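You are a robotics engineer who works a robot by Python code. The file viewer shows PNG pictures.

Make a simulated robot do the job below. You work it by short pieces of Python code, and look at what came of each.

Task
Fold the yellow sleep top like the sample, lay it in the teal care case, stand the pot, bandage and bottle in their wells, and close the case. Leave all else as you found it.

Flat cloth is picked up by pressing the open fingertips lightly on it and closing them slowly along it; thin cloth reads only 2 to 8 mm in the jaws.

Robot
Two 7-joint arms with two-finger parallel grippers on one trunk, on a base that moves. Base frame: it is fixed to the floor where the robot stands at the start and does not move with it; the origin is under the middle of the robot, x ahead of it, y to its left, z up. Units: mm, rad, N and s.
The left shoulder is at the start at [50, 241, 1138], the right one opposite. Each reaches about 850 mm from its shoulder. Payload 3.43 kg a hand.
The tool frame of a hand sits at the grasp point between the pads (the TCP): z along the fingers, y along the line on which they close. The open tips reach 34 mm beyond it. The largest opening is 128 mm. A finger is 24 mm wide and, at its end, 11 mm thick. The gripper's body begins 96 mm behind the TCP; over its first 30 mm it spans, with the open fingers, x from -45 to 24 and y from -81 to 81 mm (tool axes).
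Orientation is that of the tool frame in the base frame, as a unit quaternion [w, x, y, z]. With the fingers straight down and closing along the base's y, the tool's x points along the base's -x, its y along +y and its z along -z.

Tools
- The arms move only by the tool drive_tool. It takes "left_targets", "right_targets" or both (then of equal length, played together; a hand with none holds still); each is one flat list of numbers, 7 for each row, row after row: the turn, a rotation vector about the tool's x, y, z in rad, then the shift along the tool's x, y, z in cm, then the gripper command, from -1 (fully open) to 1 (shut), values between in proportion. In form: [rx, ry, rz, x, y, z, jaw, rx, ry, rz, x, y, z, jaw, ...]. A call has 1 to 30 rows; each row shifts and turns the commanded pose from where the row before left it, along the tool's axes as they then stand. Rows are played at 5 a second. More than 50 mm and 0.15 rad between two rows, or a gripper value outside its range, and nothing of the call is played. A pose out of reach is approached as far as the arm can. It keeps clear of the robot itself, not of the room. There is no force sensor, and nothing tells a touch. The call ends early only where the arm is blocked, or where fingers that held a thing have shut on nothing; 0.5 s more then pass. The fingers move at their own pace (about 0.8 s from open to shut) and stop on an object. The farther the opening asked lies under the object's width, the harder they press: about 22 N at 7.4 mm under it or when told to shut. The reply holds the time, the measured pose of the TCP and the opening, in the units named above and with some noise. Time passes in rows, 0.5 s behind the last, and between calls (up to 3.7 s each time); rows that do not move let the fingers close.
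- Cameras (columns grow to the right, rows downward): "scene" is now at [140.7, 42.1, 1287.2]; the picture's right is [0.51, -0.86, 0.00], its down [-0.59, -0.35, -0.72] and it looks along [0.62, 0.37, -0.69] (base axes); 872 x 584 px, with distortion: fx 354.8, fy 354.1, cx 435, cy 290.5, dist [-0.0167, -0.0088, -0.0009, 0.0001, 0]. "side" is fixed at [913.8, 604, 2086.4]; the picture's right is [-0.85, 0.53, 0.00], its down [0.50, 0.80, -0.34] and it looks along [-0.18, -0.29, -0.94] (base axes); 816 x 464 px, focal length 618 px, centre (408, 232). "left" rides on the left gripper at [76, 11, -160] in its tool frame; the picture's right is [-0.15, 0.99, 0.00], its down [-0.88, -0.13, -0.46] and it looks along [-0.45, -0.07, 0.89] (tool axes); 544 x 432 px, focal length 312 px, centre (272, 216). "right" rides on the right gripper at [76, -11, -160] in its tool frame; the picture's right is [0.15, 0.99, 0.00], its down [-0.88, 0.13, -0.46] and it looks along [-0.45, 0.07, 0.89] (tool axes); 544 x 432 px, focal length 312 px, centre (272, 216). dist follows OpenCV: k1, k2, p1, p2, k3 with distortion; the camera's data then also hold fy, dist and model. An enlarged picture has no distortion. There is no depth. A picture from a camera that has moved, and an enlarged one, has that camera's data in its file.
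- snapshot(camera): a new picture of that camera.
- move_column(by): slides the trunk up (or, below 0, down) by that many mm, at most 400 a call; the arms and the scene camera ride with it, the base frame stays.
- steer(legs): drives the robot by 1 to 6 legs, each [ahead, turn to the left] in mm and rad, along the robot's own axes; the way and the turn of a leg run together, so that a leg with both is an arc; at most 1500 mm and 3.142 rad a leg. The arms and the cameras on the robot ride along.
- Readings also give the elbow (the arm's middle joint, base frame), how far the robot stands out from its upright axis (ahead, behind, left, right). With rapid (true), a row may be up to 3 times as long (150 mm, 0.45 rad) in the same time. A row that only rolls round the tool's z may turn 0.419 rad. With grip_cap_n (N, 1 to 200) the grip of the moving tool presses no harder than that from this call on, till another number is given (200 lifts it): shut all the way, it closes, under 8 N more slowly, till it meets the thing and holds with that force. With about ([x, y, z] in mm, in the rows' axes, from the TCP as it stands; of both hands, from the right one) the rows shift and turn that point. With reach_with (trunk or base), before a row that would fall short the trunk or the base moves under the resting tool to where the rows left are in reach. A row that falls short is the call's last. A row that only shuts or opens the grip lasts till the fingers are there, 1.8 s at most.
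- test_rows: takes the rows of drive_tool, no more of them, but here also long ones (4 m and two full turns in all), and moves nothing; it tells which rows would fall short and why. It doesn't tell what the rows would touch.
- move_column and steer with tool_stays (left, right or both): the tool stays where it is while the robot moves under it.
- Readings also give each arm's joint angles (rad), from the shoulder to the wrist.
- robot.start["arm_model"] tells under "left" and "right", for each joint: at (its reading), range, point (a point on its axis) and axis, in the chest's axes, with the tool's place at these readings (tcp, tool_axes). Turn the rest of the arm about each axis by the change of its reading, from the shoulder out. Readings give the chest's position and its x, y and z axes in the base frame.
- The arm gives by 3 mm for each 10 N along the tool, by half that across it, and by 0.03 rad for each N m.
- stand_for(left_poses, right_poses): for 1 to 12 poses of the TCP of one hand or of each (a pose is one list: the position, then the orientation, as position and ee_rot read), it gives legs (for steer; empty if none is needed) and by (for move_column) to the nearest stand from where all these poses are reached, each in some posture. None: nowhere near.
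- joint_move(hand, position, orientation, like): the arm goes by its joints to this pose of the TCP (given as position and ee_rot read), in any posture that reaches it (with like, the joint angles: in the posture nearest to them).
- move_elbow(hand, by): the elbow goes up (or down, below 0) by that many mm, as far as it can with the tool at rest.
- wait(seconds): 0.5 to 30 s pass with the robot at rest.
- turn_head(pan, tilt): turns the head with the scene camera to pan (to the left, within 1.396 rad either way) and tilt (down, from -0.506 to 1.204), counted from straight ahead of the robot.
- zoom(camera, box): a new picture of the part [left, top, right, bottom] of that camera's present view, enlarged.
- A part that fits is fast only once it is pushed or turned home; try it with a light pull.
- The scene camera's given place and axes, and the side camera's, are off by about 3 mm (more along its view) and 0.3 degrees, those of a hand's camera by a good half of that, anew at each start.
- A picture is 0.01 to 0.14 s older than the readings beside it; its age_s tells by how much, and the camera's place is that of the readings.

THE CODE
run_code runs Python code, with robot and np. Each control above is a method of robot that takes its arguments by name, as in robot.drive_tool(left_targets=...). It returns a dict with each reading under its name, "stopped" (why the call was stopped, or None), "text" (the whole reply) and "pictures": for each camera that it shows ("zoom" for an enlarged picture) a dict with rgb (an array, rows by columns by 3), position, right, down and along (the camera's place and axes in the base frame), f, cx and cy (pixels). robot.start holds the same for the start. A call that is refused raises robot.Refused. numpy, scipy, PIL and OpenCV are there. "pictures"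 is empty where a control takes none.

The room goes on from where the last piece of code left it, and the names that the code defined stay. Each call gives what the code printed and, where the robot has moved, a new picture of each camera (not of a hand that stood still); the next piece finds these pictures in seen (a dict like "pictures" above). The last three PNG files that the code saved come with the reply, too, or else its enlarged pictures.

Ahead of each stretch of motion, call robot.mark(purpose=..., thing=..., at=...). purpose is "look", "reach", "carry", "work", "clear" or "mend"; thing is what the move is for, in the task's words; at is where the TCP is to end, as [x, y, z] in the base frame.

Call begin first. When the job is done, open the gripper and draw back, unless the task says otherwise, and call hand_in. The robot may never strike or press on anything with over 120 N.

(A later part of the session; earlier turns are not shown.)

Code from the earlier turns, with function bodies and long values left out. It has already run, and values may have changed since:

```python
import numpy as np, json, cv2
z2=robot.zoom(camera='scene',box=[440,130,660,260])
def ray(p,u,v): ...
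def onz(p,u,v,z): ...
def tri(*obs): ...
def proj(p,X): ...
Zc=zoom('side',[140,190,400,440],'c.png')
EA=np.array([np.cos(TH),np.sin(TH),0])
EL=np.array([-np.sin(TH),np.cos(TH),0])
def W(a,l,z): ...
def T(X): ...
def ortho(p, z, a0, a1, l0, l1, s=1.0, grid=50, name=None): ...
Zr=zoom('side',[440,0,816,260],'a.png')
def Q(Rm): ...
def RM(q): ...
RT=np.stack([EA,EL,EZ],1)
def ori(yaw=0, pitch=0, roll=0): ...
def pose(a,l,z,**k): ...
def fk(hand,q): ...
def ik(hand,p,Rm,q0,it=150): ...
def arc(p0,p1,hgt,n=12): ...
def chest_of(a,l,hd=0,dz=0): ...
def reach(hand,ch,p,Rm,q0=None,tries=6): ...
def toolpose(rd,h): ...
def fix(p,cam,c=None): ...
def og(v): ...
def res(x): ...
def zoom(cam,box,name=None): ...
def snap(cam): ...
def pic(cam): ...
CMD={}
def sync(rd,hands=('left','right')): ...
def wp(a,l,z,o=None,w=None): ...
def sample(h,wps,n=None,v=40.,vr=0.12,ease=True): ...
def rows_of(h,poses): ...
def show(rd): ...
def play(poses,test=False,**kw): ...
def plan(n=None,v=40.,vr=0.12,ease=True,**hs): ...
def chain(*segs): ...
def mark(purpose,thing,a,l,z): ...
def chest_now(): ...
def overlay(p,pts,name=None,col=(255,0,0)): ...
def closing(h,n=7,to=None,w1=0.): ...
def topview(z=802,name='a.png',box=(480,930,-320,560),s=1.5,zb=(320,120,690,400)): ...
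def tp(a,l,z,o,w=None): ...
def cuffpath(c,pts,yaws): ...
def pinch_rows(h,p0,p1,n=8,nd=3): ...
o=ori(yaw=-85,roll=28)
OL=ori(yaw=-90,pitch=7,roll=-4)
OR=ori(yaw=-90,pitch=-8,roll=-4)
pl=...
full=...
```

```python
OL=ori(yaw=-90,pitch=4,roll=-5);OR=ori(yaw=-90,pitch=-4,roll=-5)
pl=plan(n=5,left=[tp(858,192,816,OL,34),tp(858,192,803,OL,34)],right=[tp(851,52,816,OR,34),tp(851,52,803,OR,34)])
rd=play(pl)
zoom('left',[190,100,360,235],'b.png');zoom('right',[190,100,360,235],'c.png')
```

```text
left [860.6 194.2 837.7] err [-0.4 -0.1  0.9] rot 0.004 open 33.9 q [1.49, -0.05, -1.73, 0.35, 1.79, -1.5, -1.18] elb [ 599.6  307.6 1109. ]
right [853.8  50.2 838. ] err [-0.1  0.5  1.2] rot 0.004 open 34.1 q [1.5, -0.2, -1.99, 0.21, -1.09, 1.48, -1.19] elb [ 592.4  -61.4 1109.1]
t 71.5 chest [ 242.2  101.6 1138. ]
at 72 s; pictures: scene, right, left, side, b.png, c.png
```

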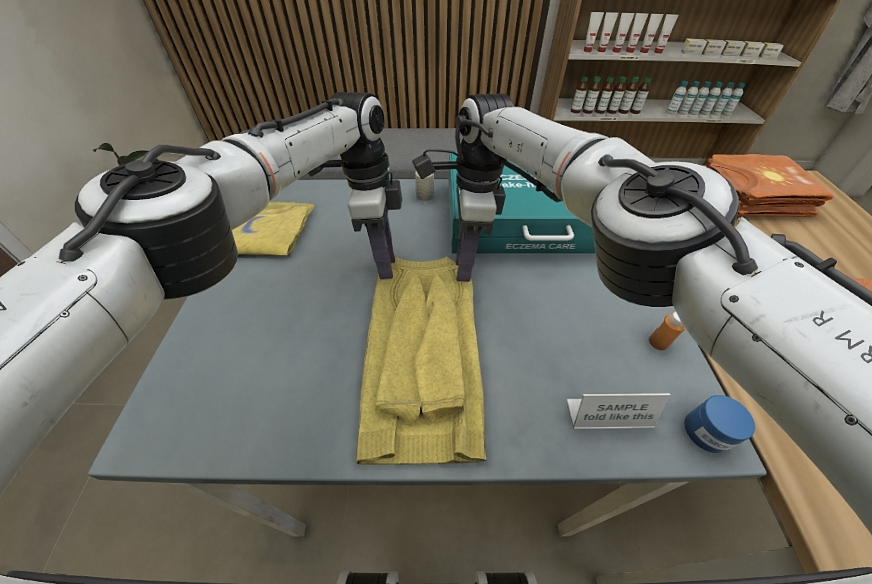

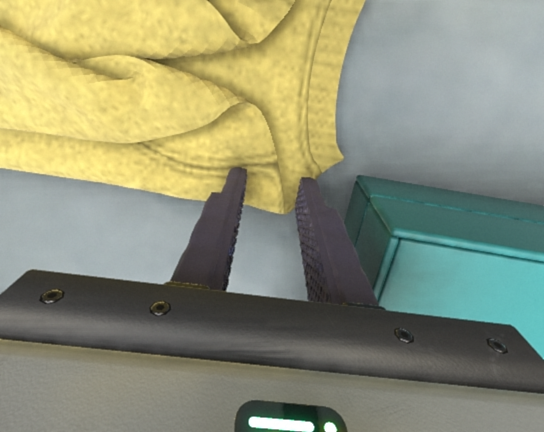

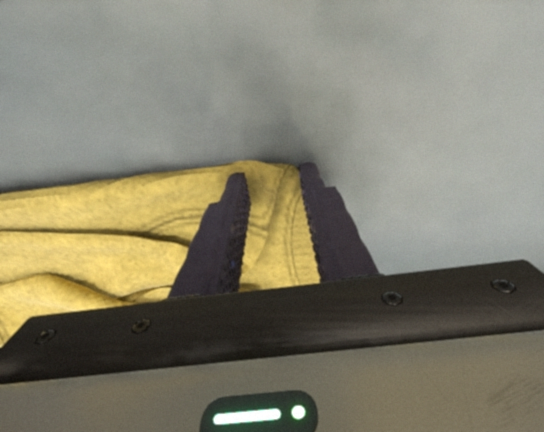

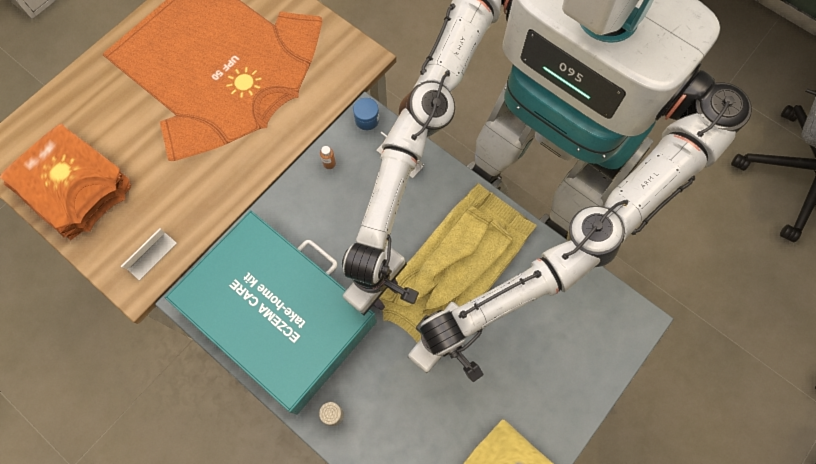

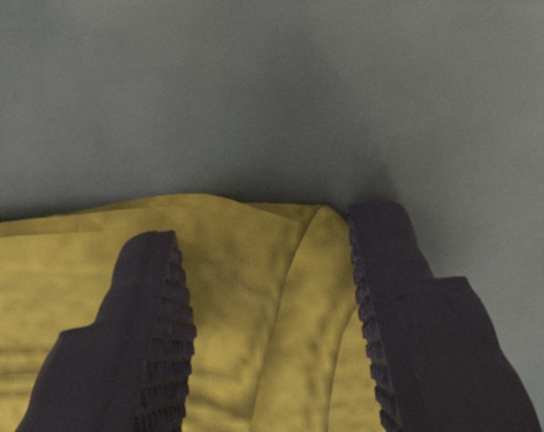

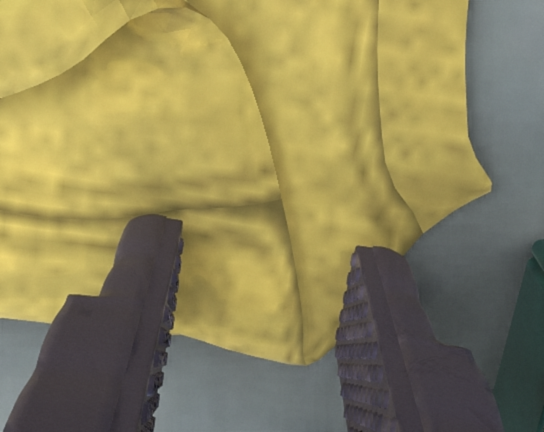

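```python
pl={}
for h in ('left','right'):
    p=CMD[h][0];pl[h]=pinch_rows(h,p+W(-1,0,-1.3),p+W(-9,0,-1.5),nd=1)
rd=play(pl)
zoom('left',[190,100,360,235],'b.png');zoom('right',[190,100,360,235],'c.png');topview()
```

```text
left [851.6 193.6 838. ] err [-0.4 -0.8  2.7] rot 0.004 open 7.9 q [1.5, 0.04, -1.73, 0.53, 1.78, -1.47, -1.09] elb [ 602.3  334.2 1113. ]
right [845.7  50.6 838.1] err [0.8 0.9 2.8] rot 0.006 open 4.2 q [1.55, -0.09, -1.99, 0.45, -1.09, 1.42, -1.09] elb [ 599.6  -93.4 1123. ]
t 74.0 chest [ 241.7  101.6 1138. ]
at 75 s; pictures: scene, right, left, side, b.png, c.png, a.png
```

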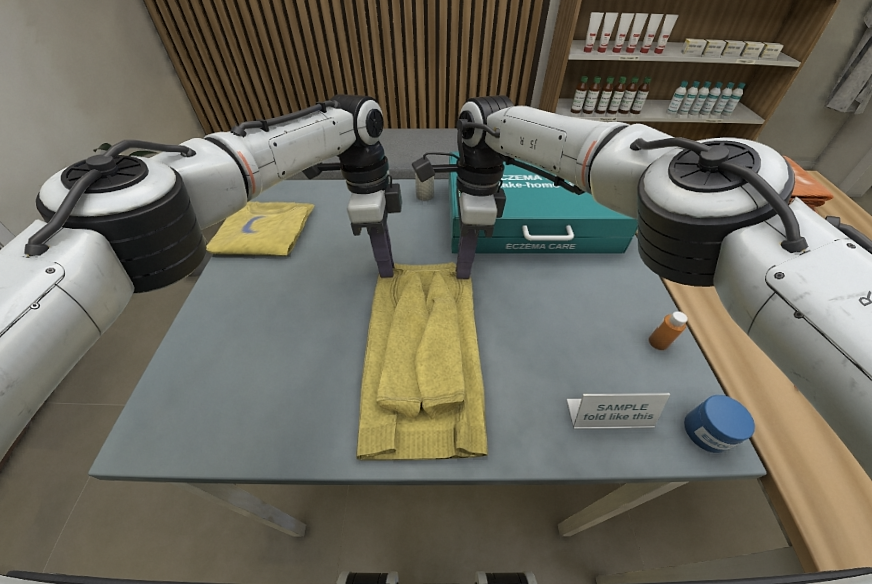

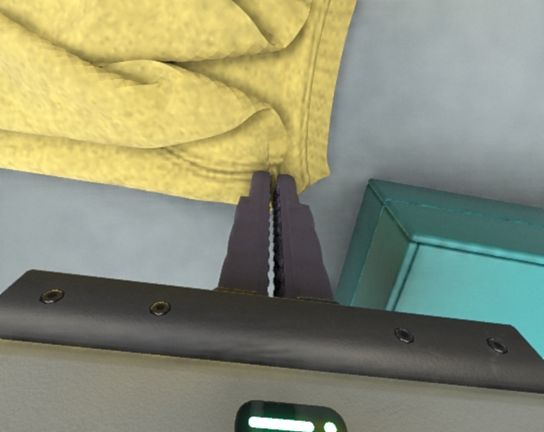

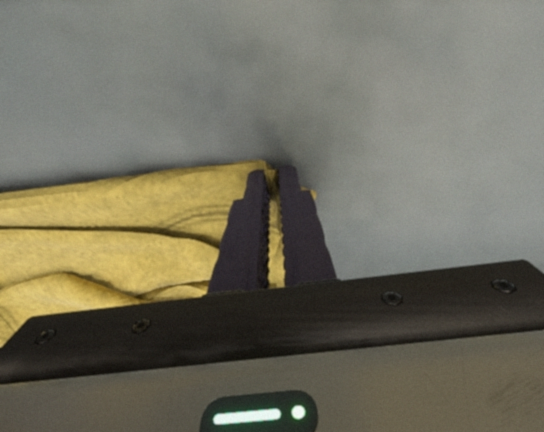

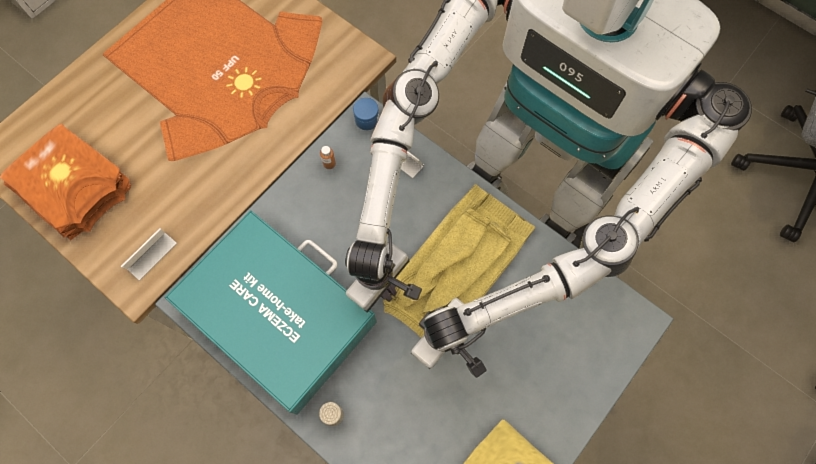

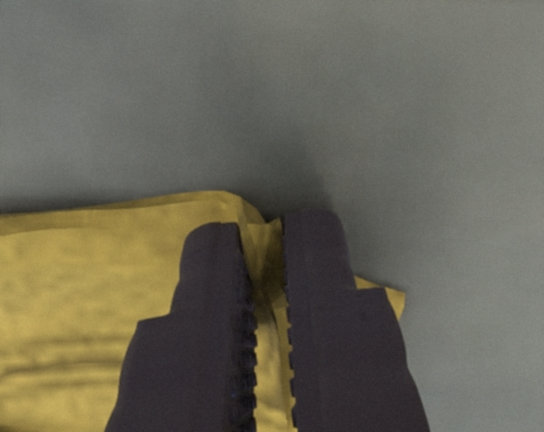

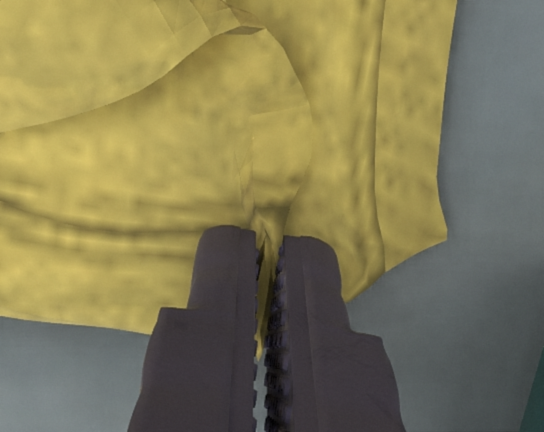

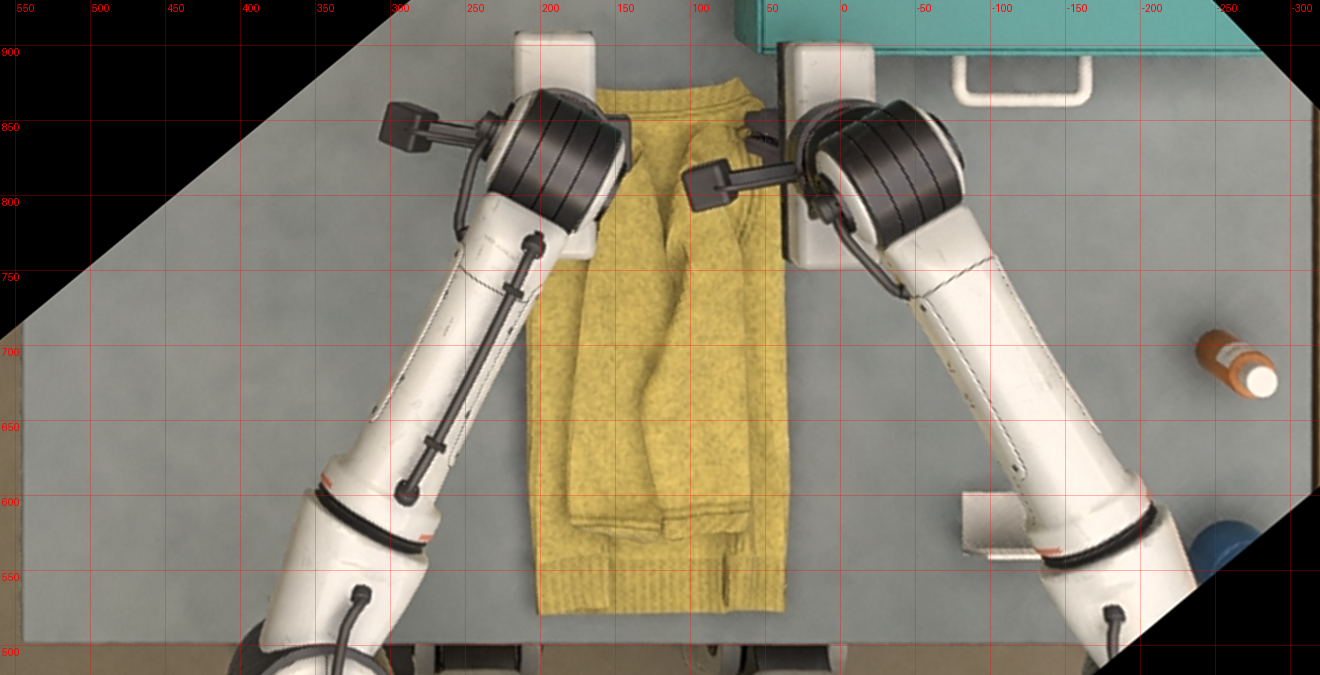

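```python
mark('work','yellow sleep top, half fold',570,52,860)
def oL(r,p=5): return ori(yaw=-90,pitch=p,roll=r)
def oR(r,p=5): return ori(yaw=-90,pitch=-p,roll=r)
path=[(828,828,-4),(795,866,0),(750,915,4),(705,946,8),(657,924,12),(613,882,16),(581,840,18)]
pl=plan(v=30,left=[tp(a+(5 if a>700 else -3)*abs(a-705)/125,192.5,z,oL(r)) for a,z,r in path],right=[tp(a+(-1 if a>700 else 4)*abs(a-705)/125,52,z,oR(r)) for a,z,r in path])
play(pl,test=True)
rd=play(pl)
topview(z=815)
```

```text
TEST 17 every row is in reach
left [567.7 195.1 872.2] err [ 0.2 -0.2 -0. ] rot 0.009 open 7.3 q [1.78, 0.58, -1.94, 2.46, 1.15, -1.29, 0.39] elb [ 558.5  495.6 1186. ]
right [574.1  49.5 871.9] err [-0.4  0.3 -0.3] rot 0.005 open 3.5 q [2.11, 0.24, -2.19, 2.35, -1.88, 0.95, 0.61] elb [ 559.7 -196.  1285. ]
t 78.6 chest [ 242.8  101.7 1137. ]
at 80 s; pictures: scene, right, left, side, a.png
```

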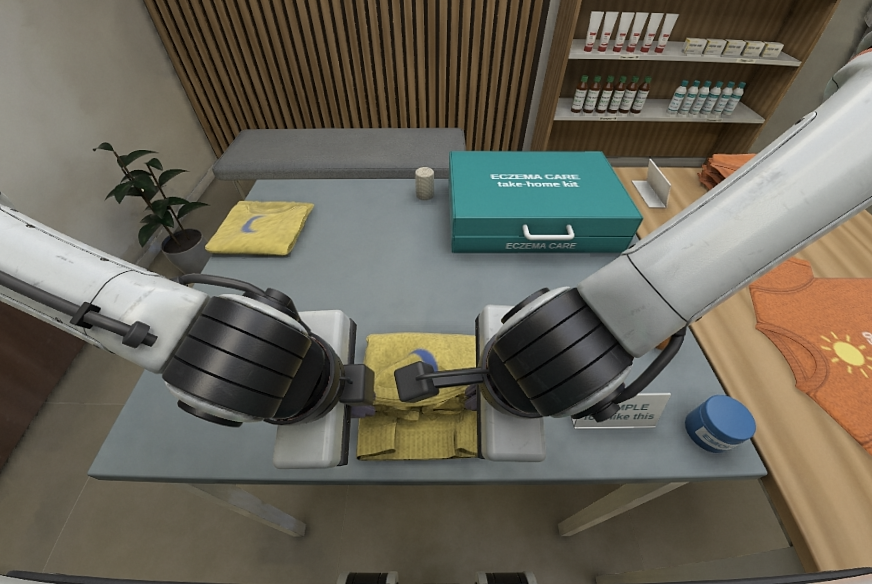

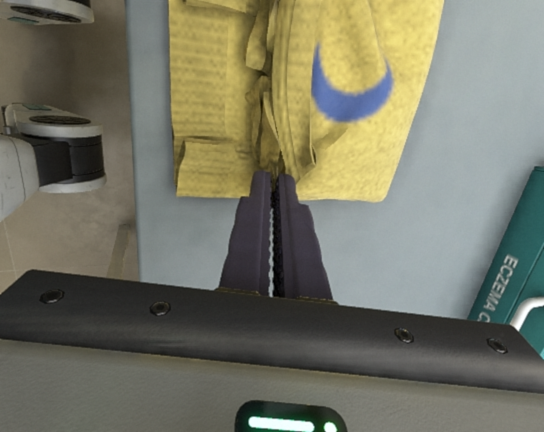

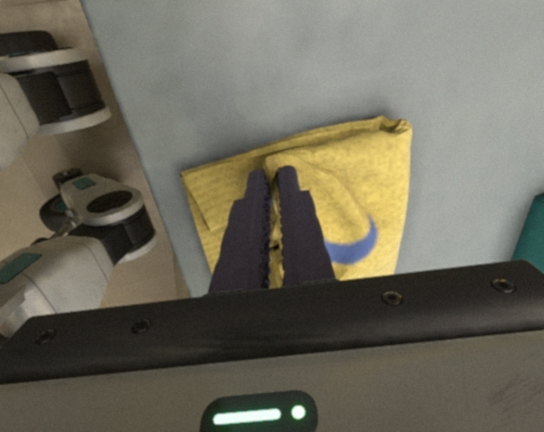

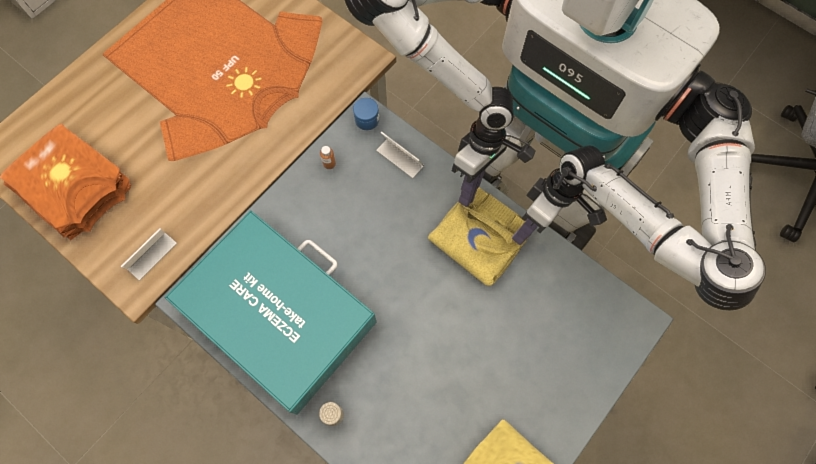

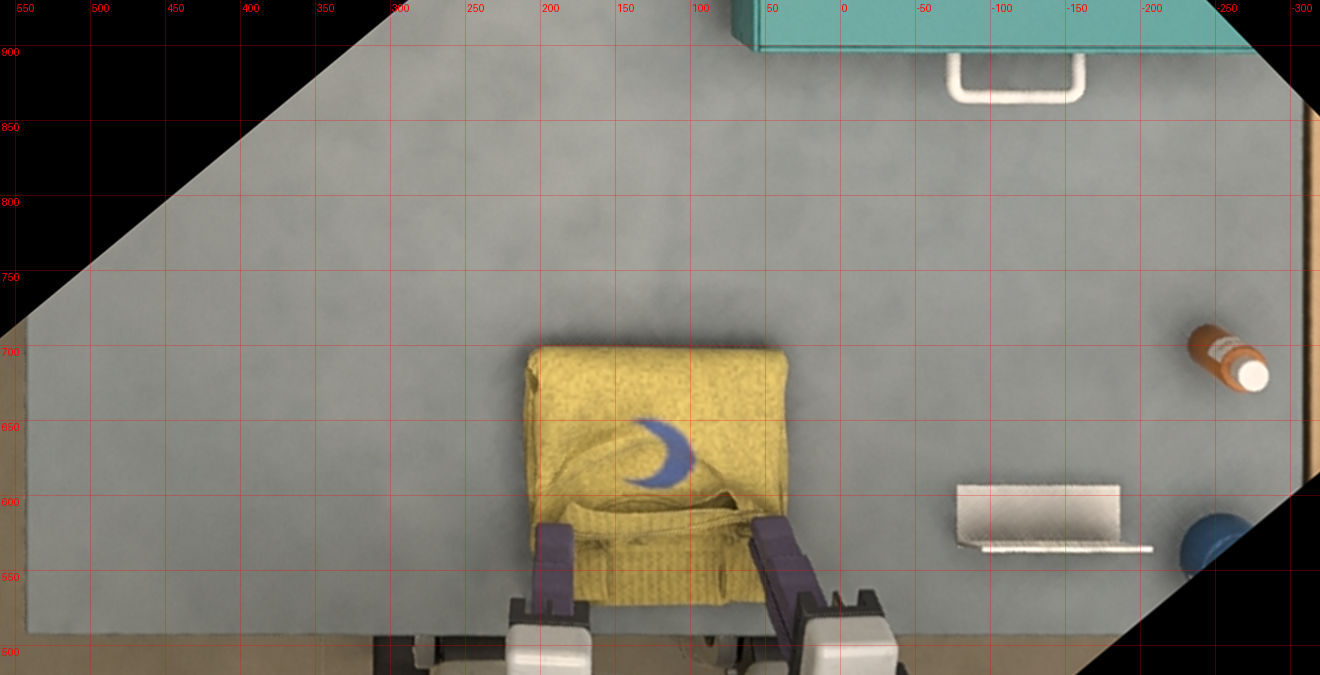

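```python
Za=zoom('side',[420,170,560,295],'a.png');Zb_=zoom('right',[160,0,440,222],'b.png');Zc_=zoom('scene',[340,320,500,470],'c.png')
```

```text
at 86 s; pictures: a.png, b.png, c.png
```

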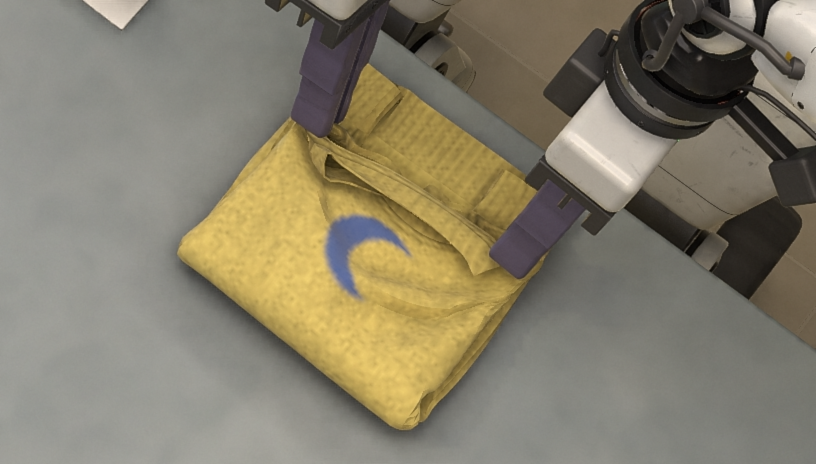

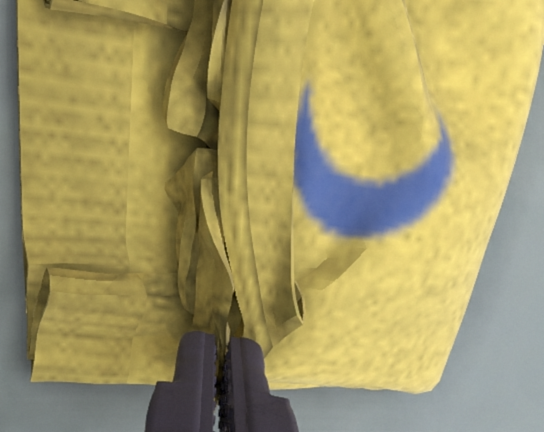

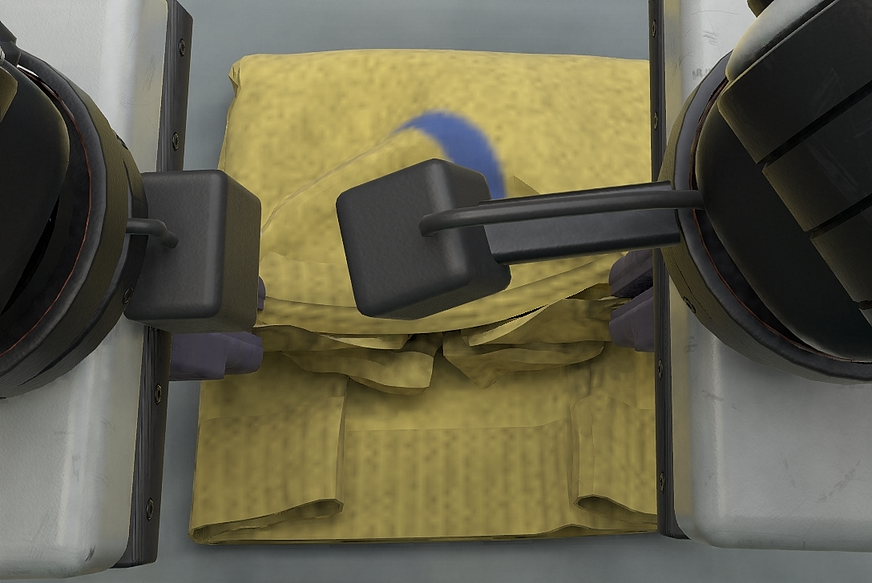

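```python
ZK=zoom('scene',[440,140,660,287],'a.png');ZK2=zoom('side',[235,200,395,340],'b.png');ZT=zoom('side',[480,30,700,190],'c.png')
print(T(ZK['position']))
```

```text
[ 390.8  103.2 1277.5]
at 92 s; pictures: a.png, b.png, c.png
```

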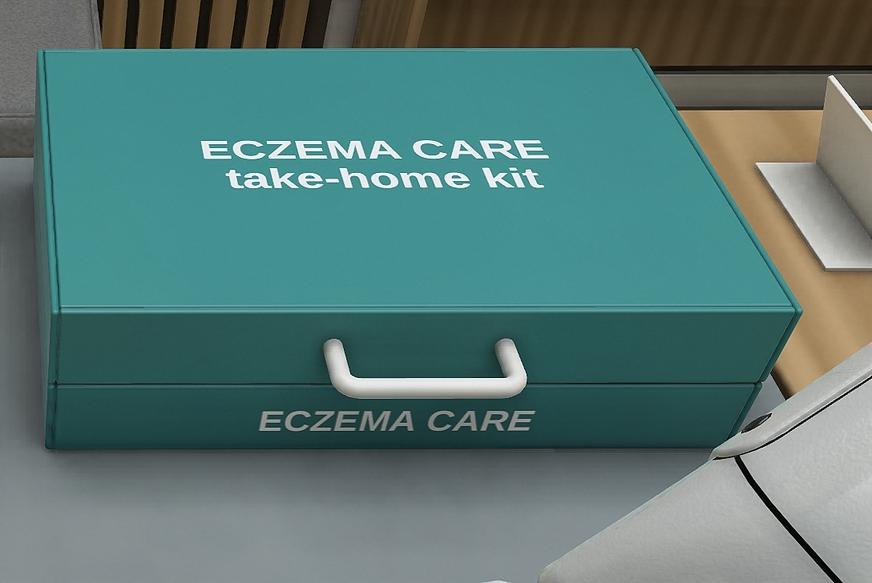

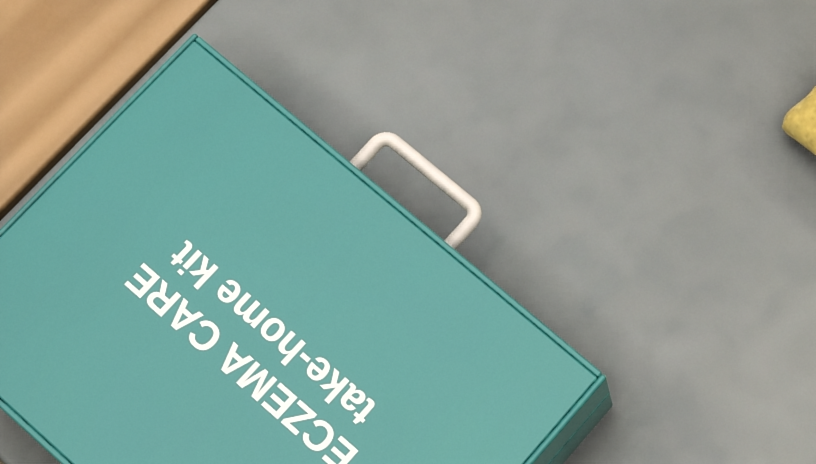

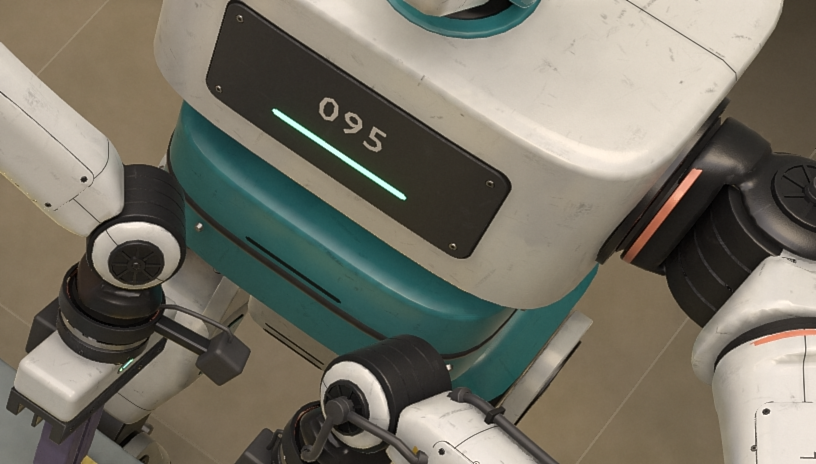

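```python
def onl(p,u,v,l):
    o,d=ray(p,u,v);return o+d*(l-o@EL)/(d@EL)
def ona(p,u,v,a):
    o,d=ray(p,u,v);return o+d*(a-o@EA)/(d@EA)
print('slot',T(onl(ZT,294,270,101.7)),'light',T(onl(ZT,339,154,101.7)),'screw mid',T(onl(ZT,321,296,101.7)),'lower edge',T(onl(ZT,270,305,101.7)),'hip',T(onl(ZT,280,345,101.7)))
z2p=fix(z2['pictures']['zoom'],'scene');Zcf=fix(Zc,'side')
for n,*o in [('top fl',(ZK,54,312),(ZK2,606,376),(z2p,132,269)),('top fr',(ZK,802,313),(ZK2,196,34),(z2p,743,332)),('top bl',(ZK,37,49),(Zcf,445,412),(z2p,176,109)),('top br',(ZK,637,48),(Zcf,213,200),(z2p,682,150)),
  ('handle L',(ZK,345,384),(ZK2,474,211),(z2p,351,346)),('handle R',(ZK,514,384),(ZK2,386,139),(z2p,490,361)),('root L',(ZK,332,345),(z2p,350,322)),('root R',(ZK,504,345),(z2p,491,336)),('split fl',(ZK,51,385),(z2p,127,335)),('bottom fl',(ZK,46,447),(z2p,121,391)),('split fr',(ZK,768,381),(z2p,715,397))]:
    X,e=tri(*o);print(n,T(X),e)
```

```text
slot [374.5 101.7 948.3] light [ 388.   101.7 1113. ] screw mid [259.1 101.7 746.8] lower edge [396.8 101.7 927.9] hip [318.  101.7 746. ]
top fl [903.9  68.8 883.2] [0.3, 1.3, 1.2]
top fr [ 902.6 -272.4  882.5] [0.2, 1.2, 1.0]
top bl [1146.6   68.8  882. ] [0.8, 0.7, 1.1]
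top br [1145.6 -273.4  882.1] [0.4, 1.7, 1.6]
handle L [875.1 -63.4 864.7] [0.7, 0.3, 0.4]
handle R [ 875.  -139.4  864.2] [0.3, 1.5, 1.4]
root L [907.1 -63.  861.5] [0.1, 0.1]
root R [ 905.  -142.9  863. ] [0.3, 0.3]
split fl [909.8  68.  835.5] [0.1, 0.1]
bottom fl [909.3  69.  795.2] [0.2, 0.2]
split fr [ 901.7 -273.3  842.1] [0.9, 0.9]
at 92 s; pictures: none, as the robot has not moved
```

```python
mark('clear','yellow sleep top',535,52,900)
pl=chain(dict(n=3,left=[tp(568,192.5,829,oL(16))],right=[tp(575,52,829,oR(16))]),
 dict(n=2,ease=False,left=[tp(564,192.5,828,oL(15),20)],right=[tp(571,52,828,oR(15),20)]),
 dict(n=5,ease=False,left=[tp(532,192.5,826,oL(6),24)],right=[tp(537,52,826,oR(6),24)]),
 dict(left=[tp(526,196,860,oL(3),28),tp(560,260,910,oL(0),40),tp(640,340,920,ori(yaw=-90),44)],right=[tp(531,48,860,oR(6),28),tp(580,-20,915,oR(18),36),tp(700,-102,925,ori(yaw=-90,roll=40),44)]))
play(pl,test=True)
```

```text
TEST 19 right hand would fall short: row 16 (row 16: joint 4 at its end (1 is at the shoulder); short by 32.0 mm and 0.105 rad; another posture of the arm reaches the last pose; with reach_with the robot looks for a place from which the rows are in reach)
at 94 s; pictures: scene, side
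```

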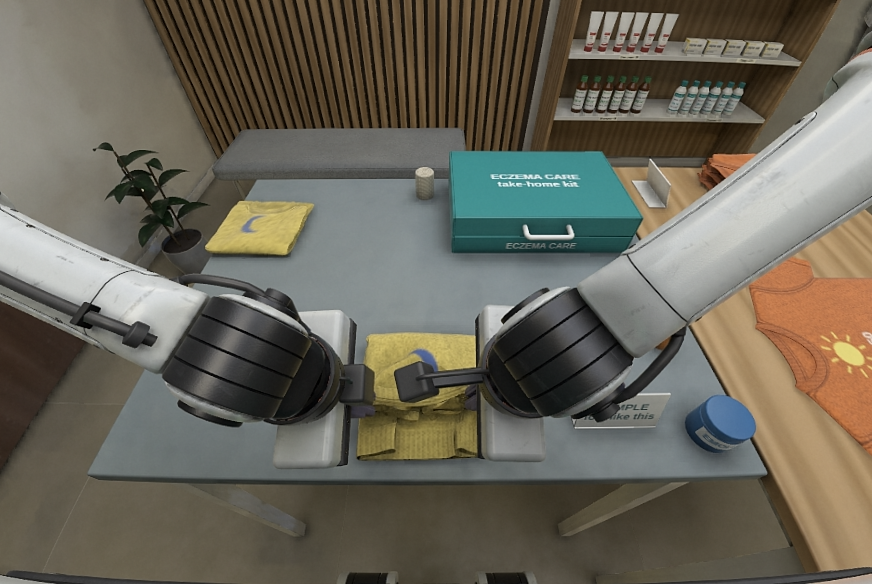

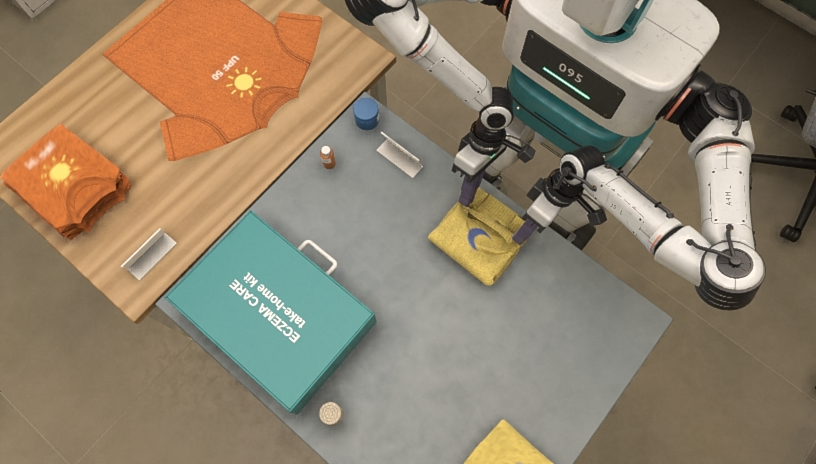

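```python
pl=chain(dict(n=3,left=[tp(568,192.5,829,oL(16))],right=[tp(575,52,829,oR(16))]),
 dict(n=2,ease=False,left=[tp(564,192.5,828,oL(15),20)],right=[tp(571,52,828,oR(15),20)]),
 dict(n=5,ease=False,left=[tp(532,192.5,826,oL(6),24)],right=[tp(537,52,826,oR(6),24)]),
 dict(n=3,left=[tp(528,196,865,oL(3),28)],right=[tp(533,48,865,oR(3),28)]))
rd=play(pl)
Za=zoom('side',[420,170,560,295],'a.png');Zc_=zoom('scene',[340,320,500,470],'c.png')
```

```text
left [525.8 198.8 899.7] err [-0.4 -0.2  0.9] rot 0.002 open 28.4 q [1.83, 0.64, -1.83, 2.42, 1.57, -1.27, 0.2] elb [ 545.9  511.4 1200. ]
right [530.7  45.5 898.8] err [-0.5  0.5 -0. ] rot 0.005 open 28.4 q [2.15, 0.35, -2.09, 2.33, -1.42, 0.93, 0.24] elb [ 547.3 -229.8 1291. ]
t 101.4 chest [ 242.8  101.7 1137.5]
at 101 s; pictures: scene, right, left, side, a.png, c.png
```

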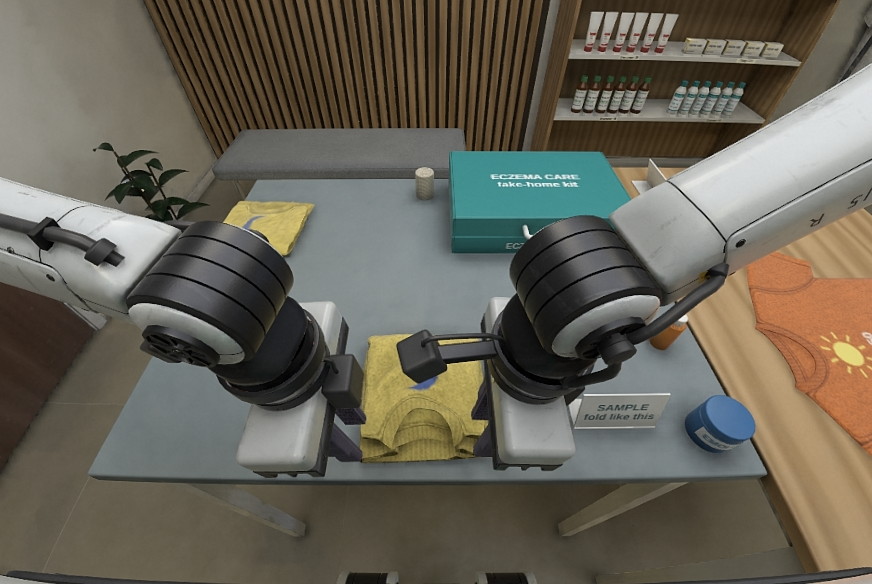

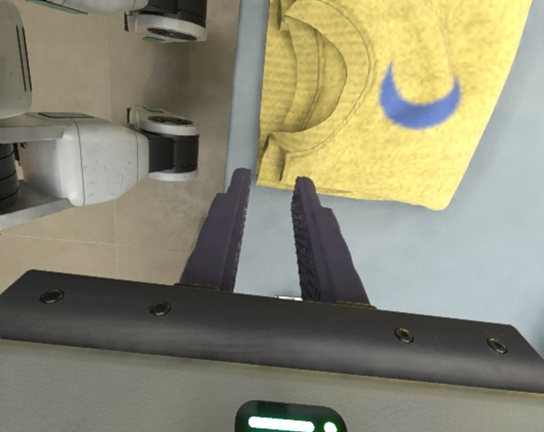

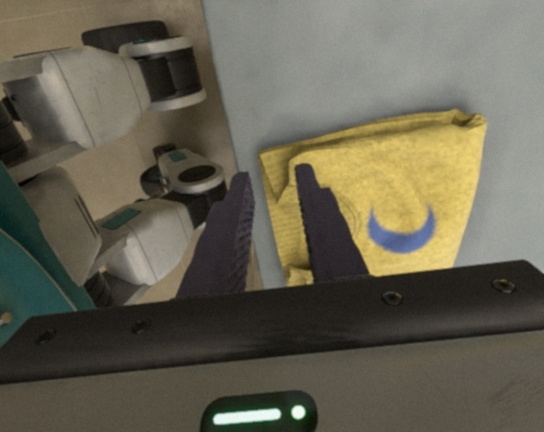

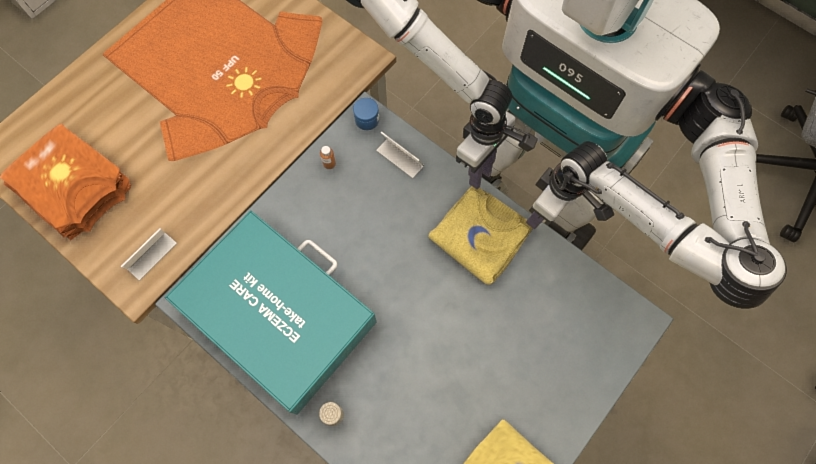

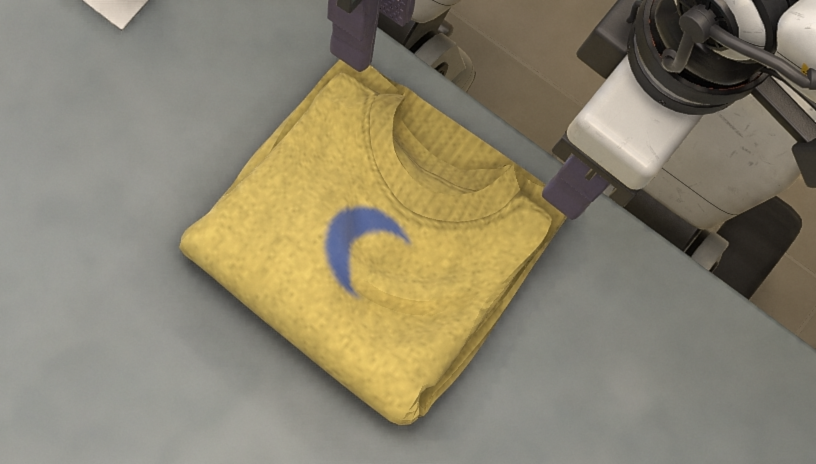

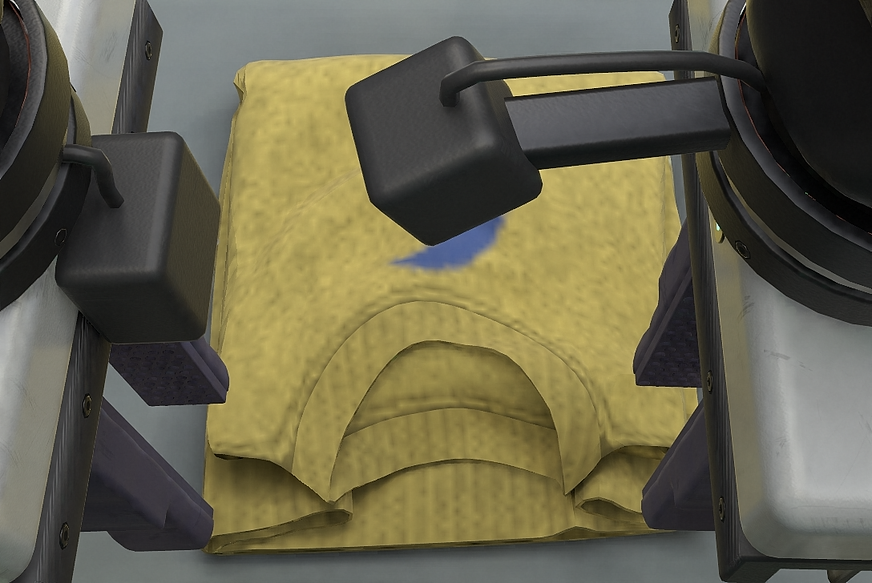

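```python
mark('reach','teal care case, handle',835,-102,905)
pl=chain(dict(left=[tp(570,255,905,oL(0),40),tp(620,320,915,ori(yaw=-90),44)],right=[tp(610,-5,910,oR(8),34),tp(690,-80,915,ori(yaw=-90,roll=28),40),tp(735,-102,905,ori(yaw=-90,roll=45),40)]))
play(pl,test=True)
rd=play(pl)
topview(z=815)
```

```text
TEST 11 every row is in reach
left [620.3 320.6 948.8] err [ 0.3  0.6 -0.2] rot 0.004 open 42.9 q [1.92, 0.96, -1.81, 2.12, 1.77, -1.51, -0.44] elb [ 477.9  585.  1200. ]
right [ 711.6 -101.9  928.7] err [ 0.7  0.1 -0.3] rot 0.004 open 38.3 q [1.97, 0.91, -2.18, 2.4, -2.46, 1.21, 0.17] elb [ 483.9 -374.1 1206. ]
t 103.9 chest [ 242.8  101.7 1137.8]
at 104 s; pictures: scene, right, left, side, a.png
```

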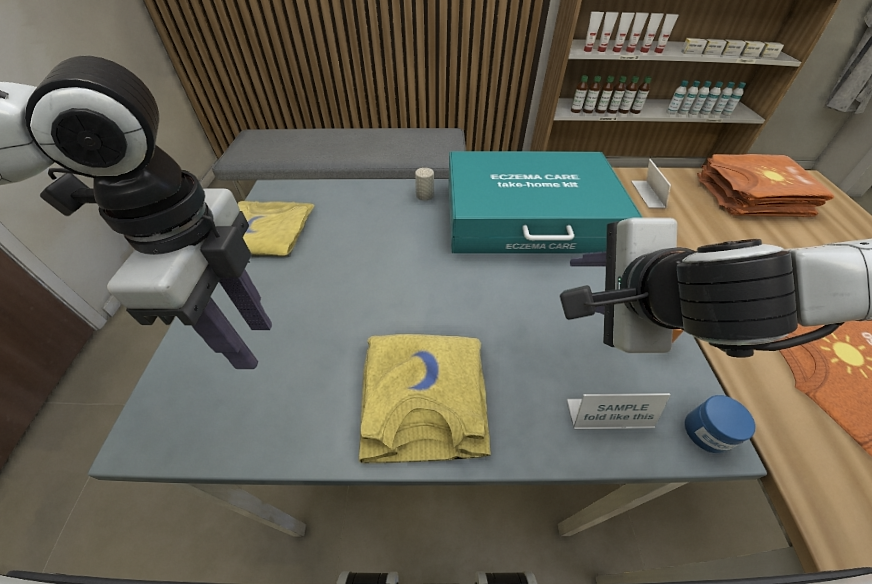

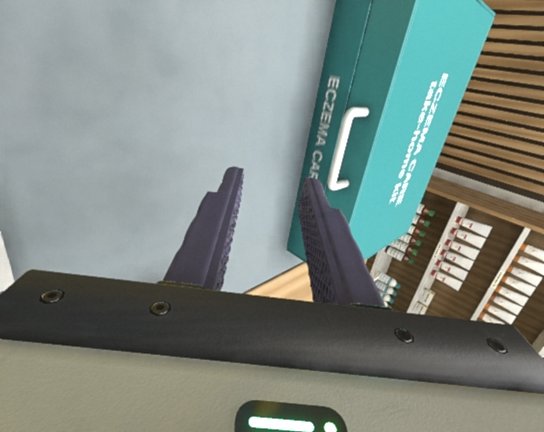

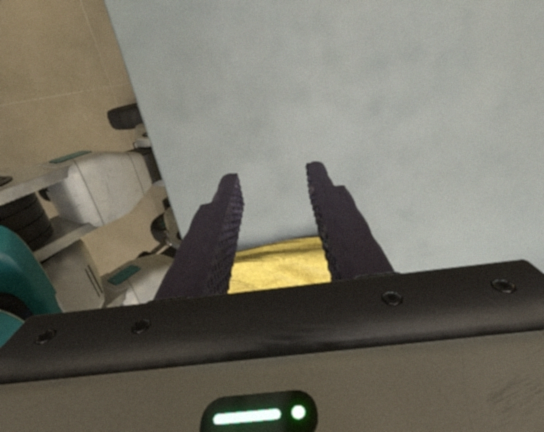

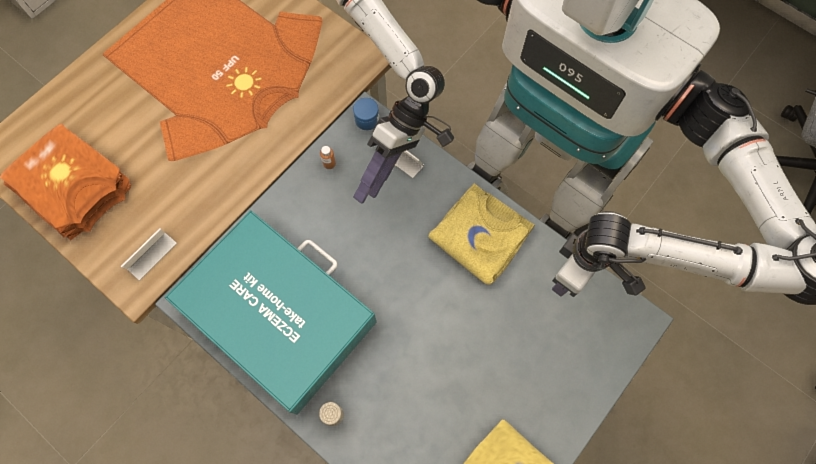

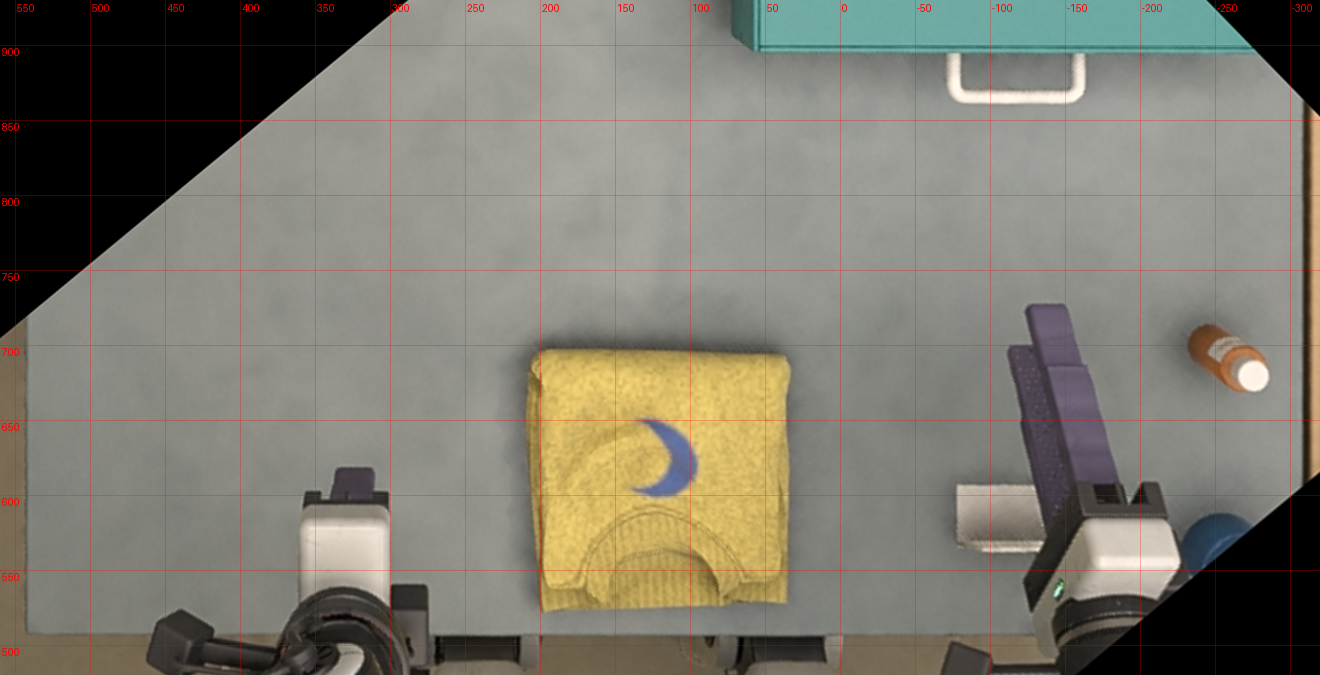

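```python
Zrf=fix(Zr,'side')
def ony(p,u,v,y):
    o,d=ray(p,u,v);return o+d*(y-o[1])/d[1]
for u,v in ((424,130),(395,165),(365,198),(350,235),(300,272)):
    print([ony(Zrf,u,v,y) for y in (60,90,120)])
print('teal hip corner',[ony(Zrf,450,150,y) for y in (130,150,170)])
```

```text
[array([-19.3,  60. , 664.3]), array([ 32.2,  90. , 742.7]), array([ 83.6, 120. , 821. ])]
[array([ 11.9,  60. , 593.9]), array([ 61.6,  90. , 676.2]), array([111.3, 120. , 758.4])]
[array([ 50.7,  60. , 529.1]), array([ 98.2,  90. , 614.9]), array([145.8, 120. , 700.7])]
[array([ 44.7,  60. , 400.8]), array([ 92.6,  90. , 493.7]), array([140.5, 120. , 586.6])]
[array([140.9,  60. , 361.1]), array([183.5,  90. , 456.2]), array([226.1, 120. , 551.3])]
teal hip corner [array([ 10.7, 130. , 727. ]), array([ 48.8, 150. , 784.4]), array([ 86.9, 170. , 841.7])]
at 104 s; pictures: none, as the robot has not moved
```

```python
rd=robot.steer(legs=[[107,0]]);sync(rd);show(rd)
HA,HZ=1146.,840.;HR=np.hypot(272,24);HE=np.arctan2(24,272)
def bar(phi): t=np.radians(phi)+HE;return HA-HR*np.cos(t),HZ+HR*np.sin(t)
def hp(phi,roll,depth=18,w=None):
    a,z=bar(phi);o=ori(yaw=-90,roll=roll);return (W(a,-102,z)-depth*o[:,2],o,w)
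pl=chain(dict(right=[hp(0,58)]),dict(right=[hp(f,np.interp(f,[0,40,80,105],[58,50,55,80])) for f in range(10,106,5)]))
play(pl,test=True)
```

```text
left [726.5 320.  948.8] err [0. 0. 0.] rot 0.000 open 42.9 q [1.92, 0.96, -1.81, 2.13, 1.77, -1.51, -0.43] elb [ 584.4  585.  1200. ]
right [ 817.6 -101.8  928.6] err [0. 0. 0.] rot 0.000 open 38.3 q [1.97, 0.91, -2.18, 2.4, -2.47, 1.21, 0.18] elb [ 590.4 -374.1 1206. ]
t 105.5 chest [ 349.3  101.6 1137.8]
TEST 20 right hand would fall short: row 3 (row 3: joint 3, 5 at its end (1 is at the shoulder); short by 19.0 mm and 0.07 rad; another posture of the arm reaches the last pose; with reach_with the robot looks for a place from which the rows are in reach)
at 106 s; pictures: scene, right, left, side
```

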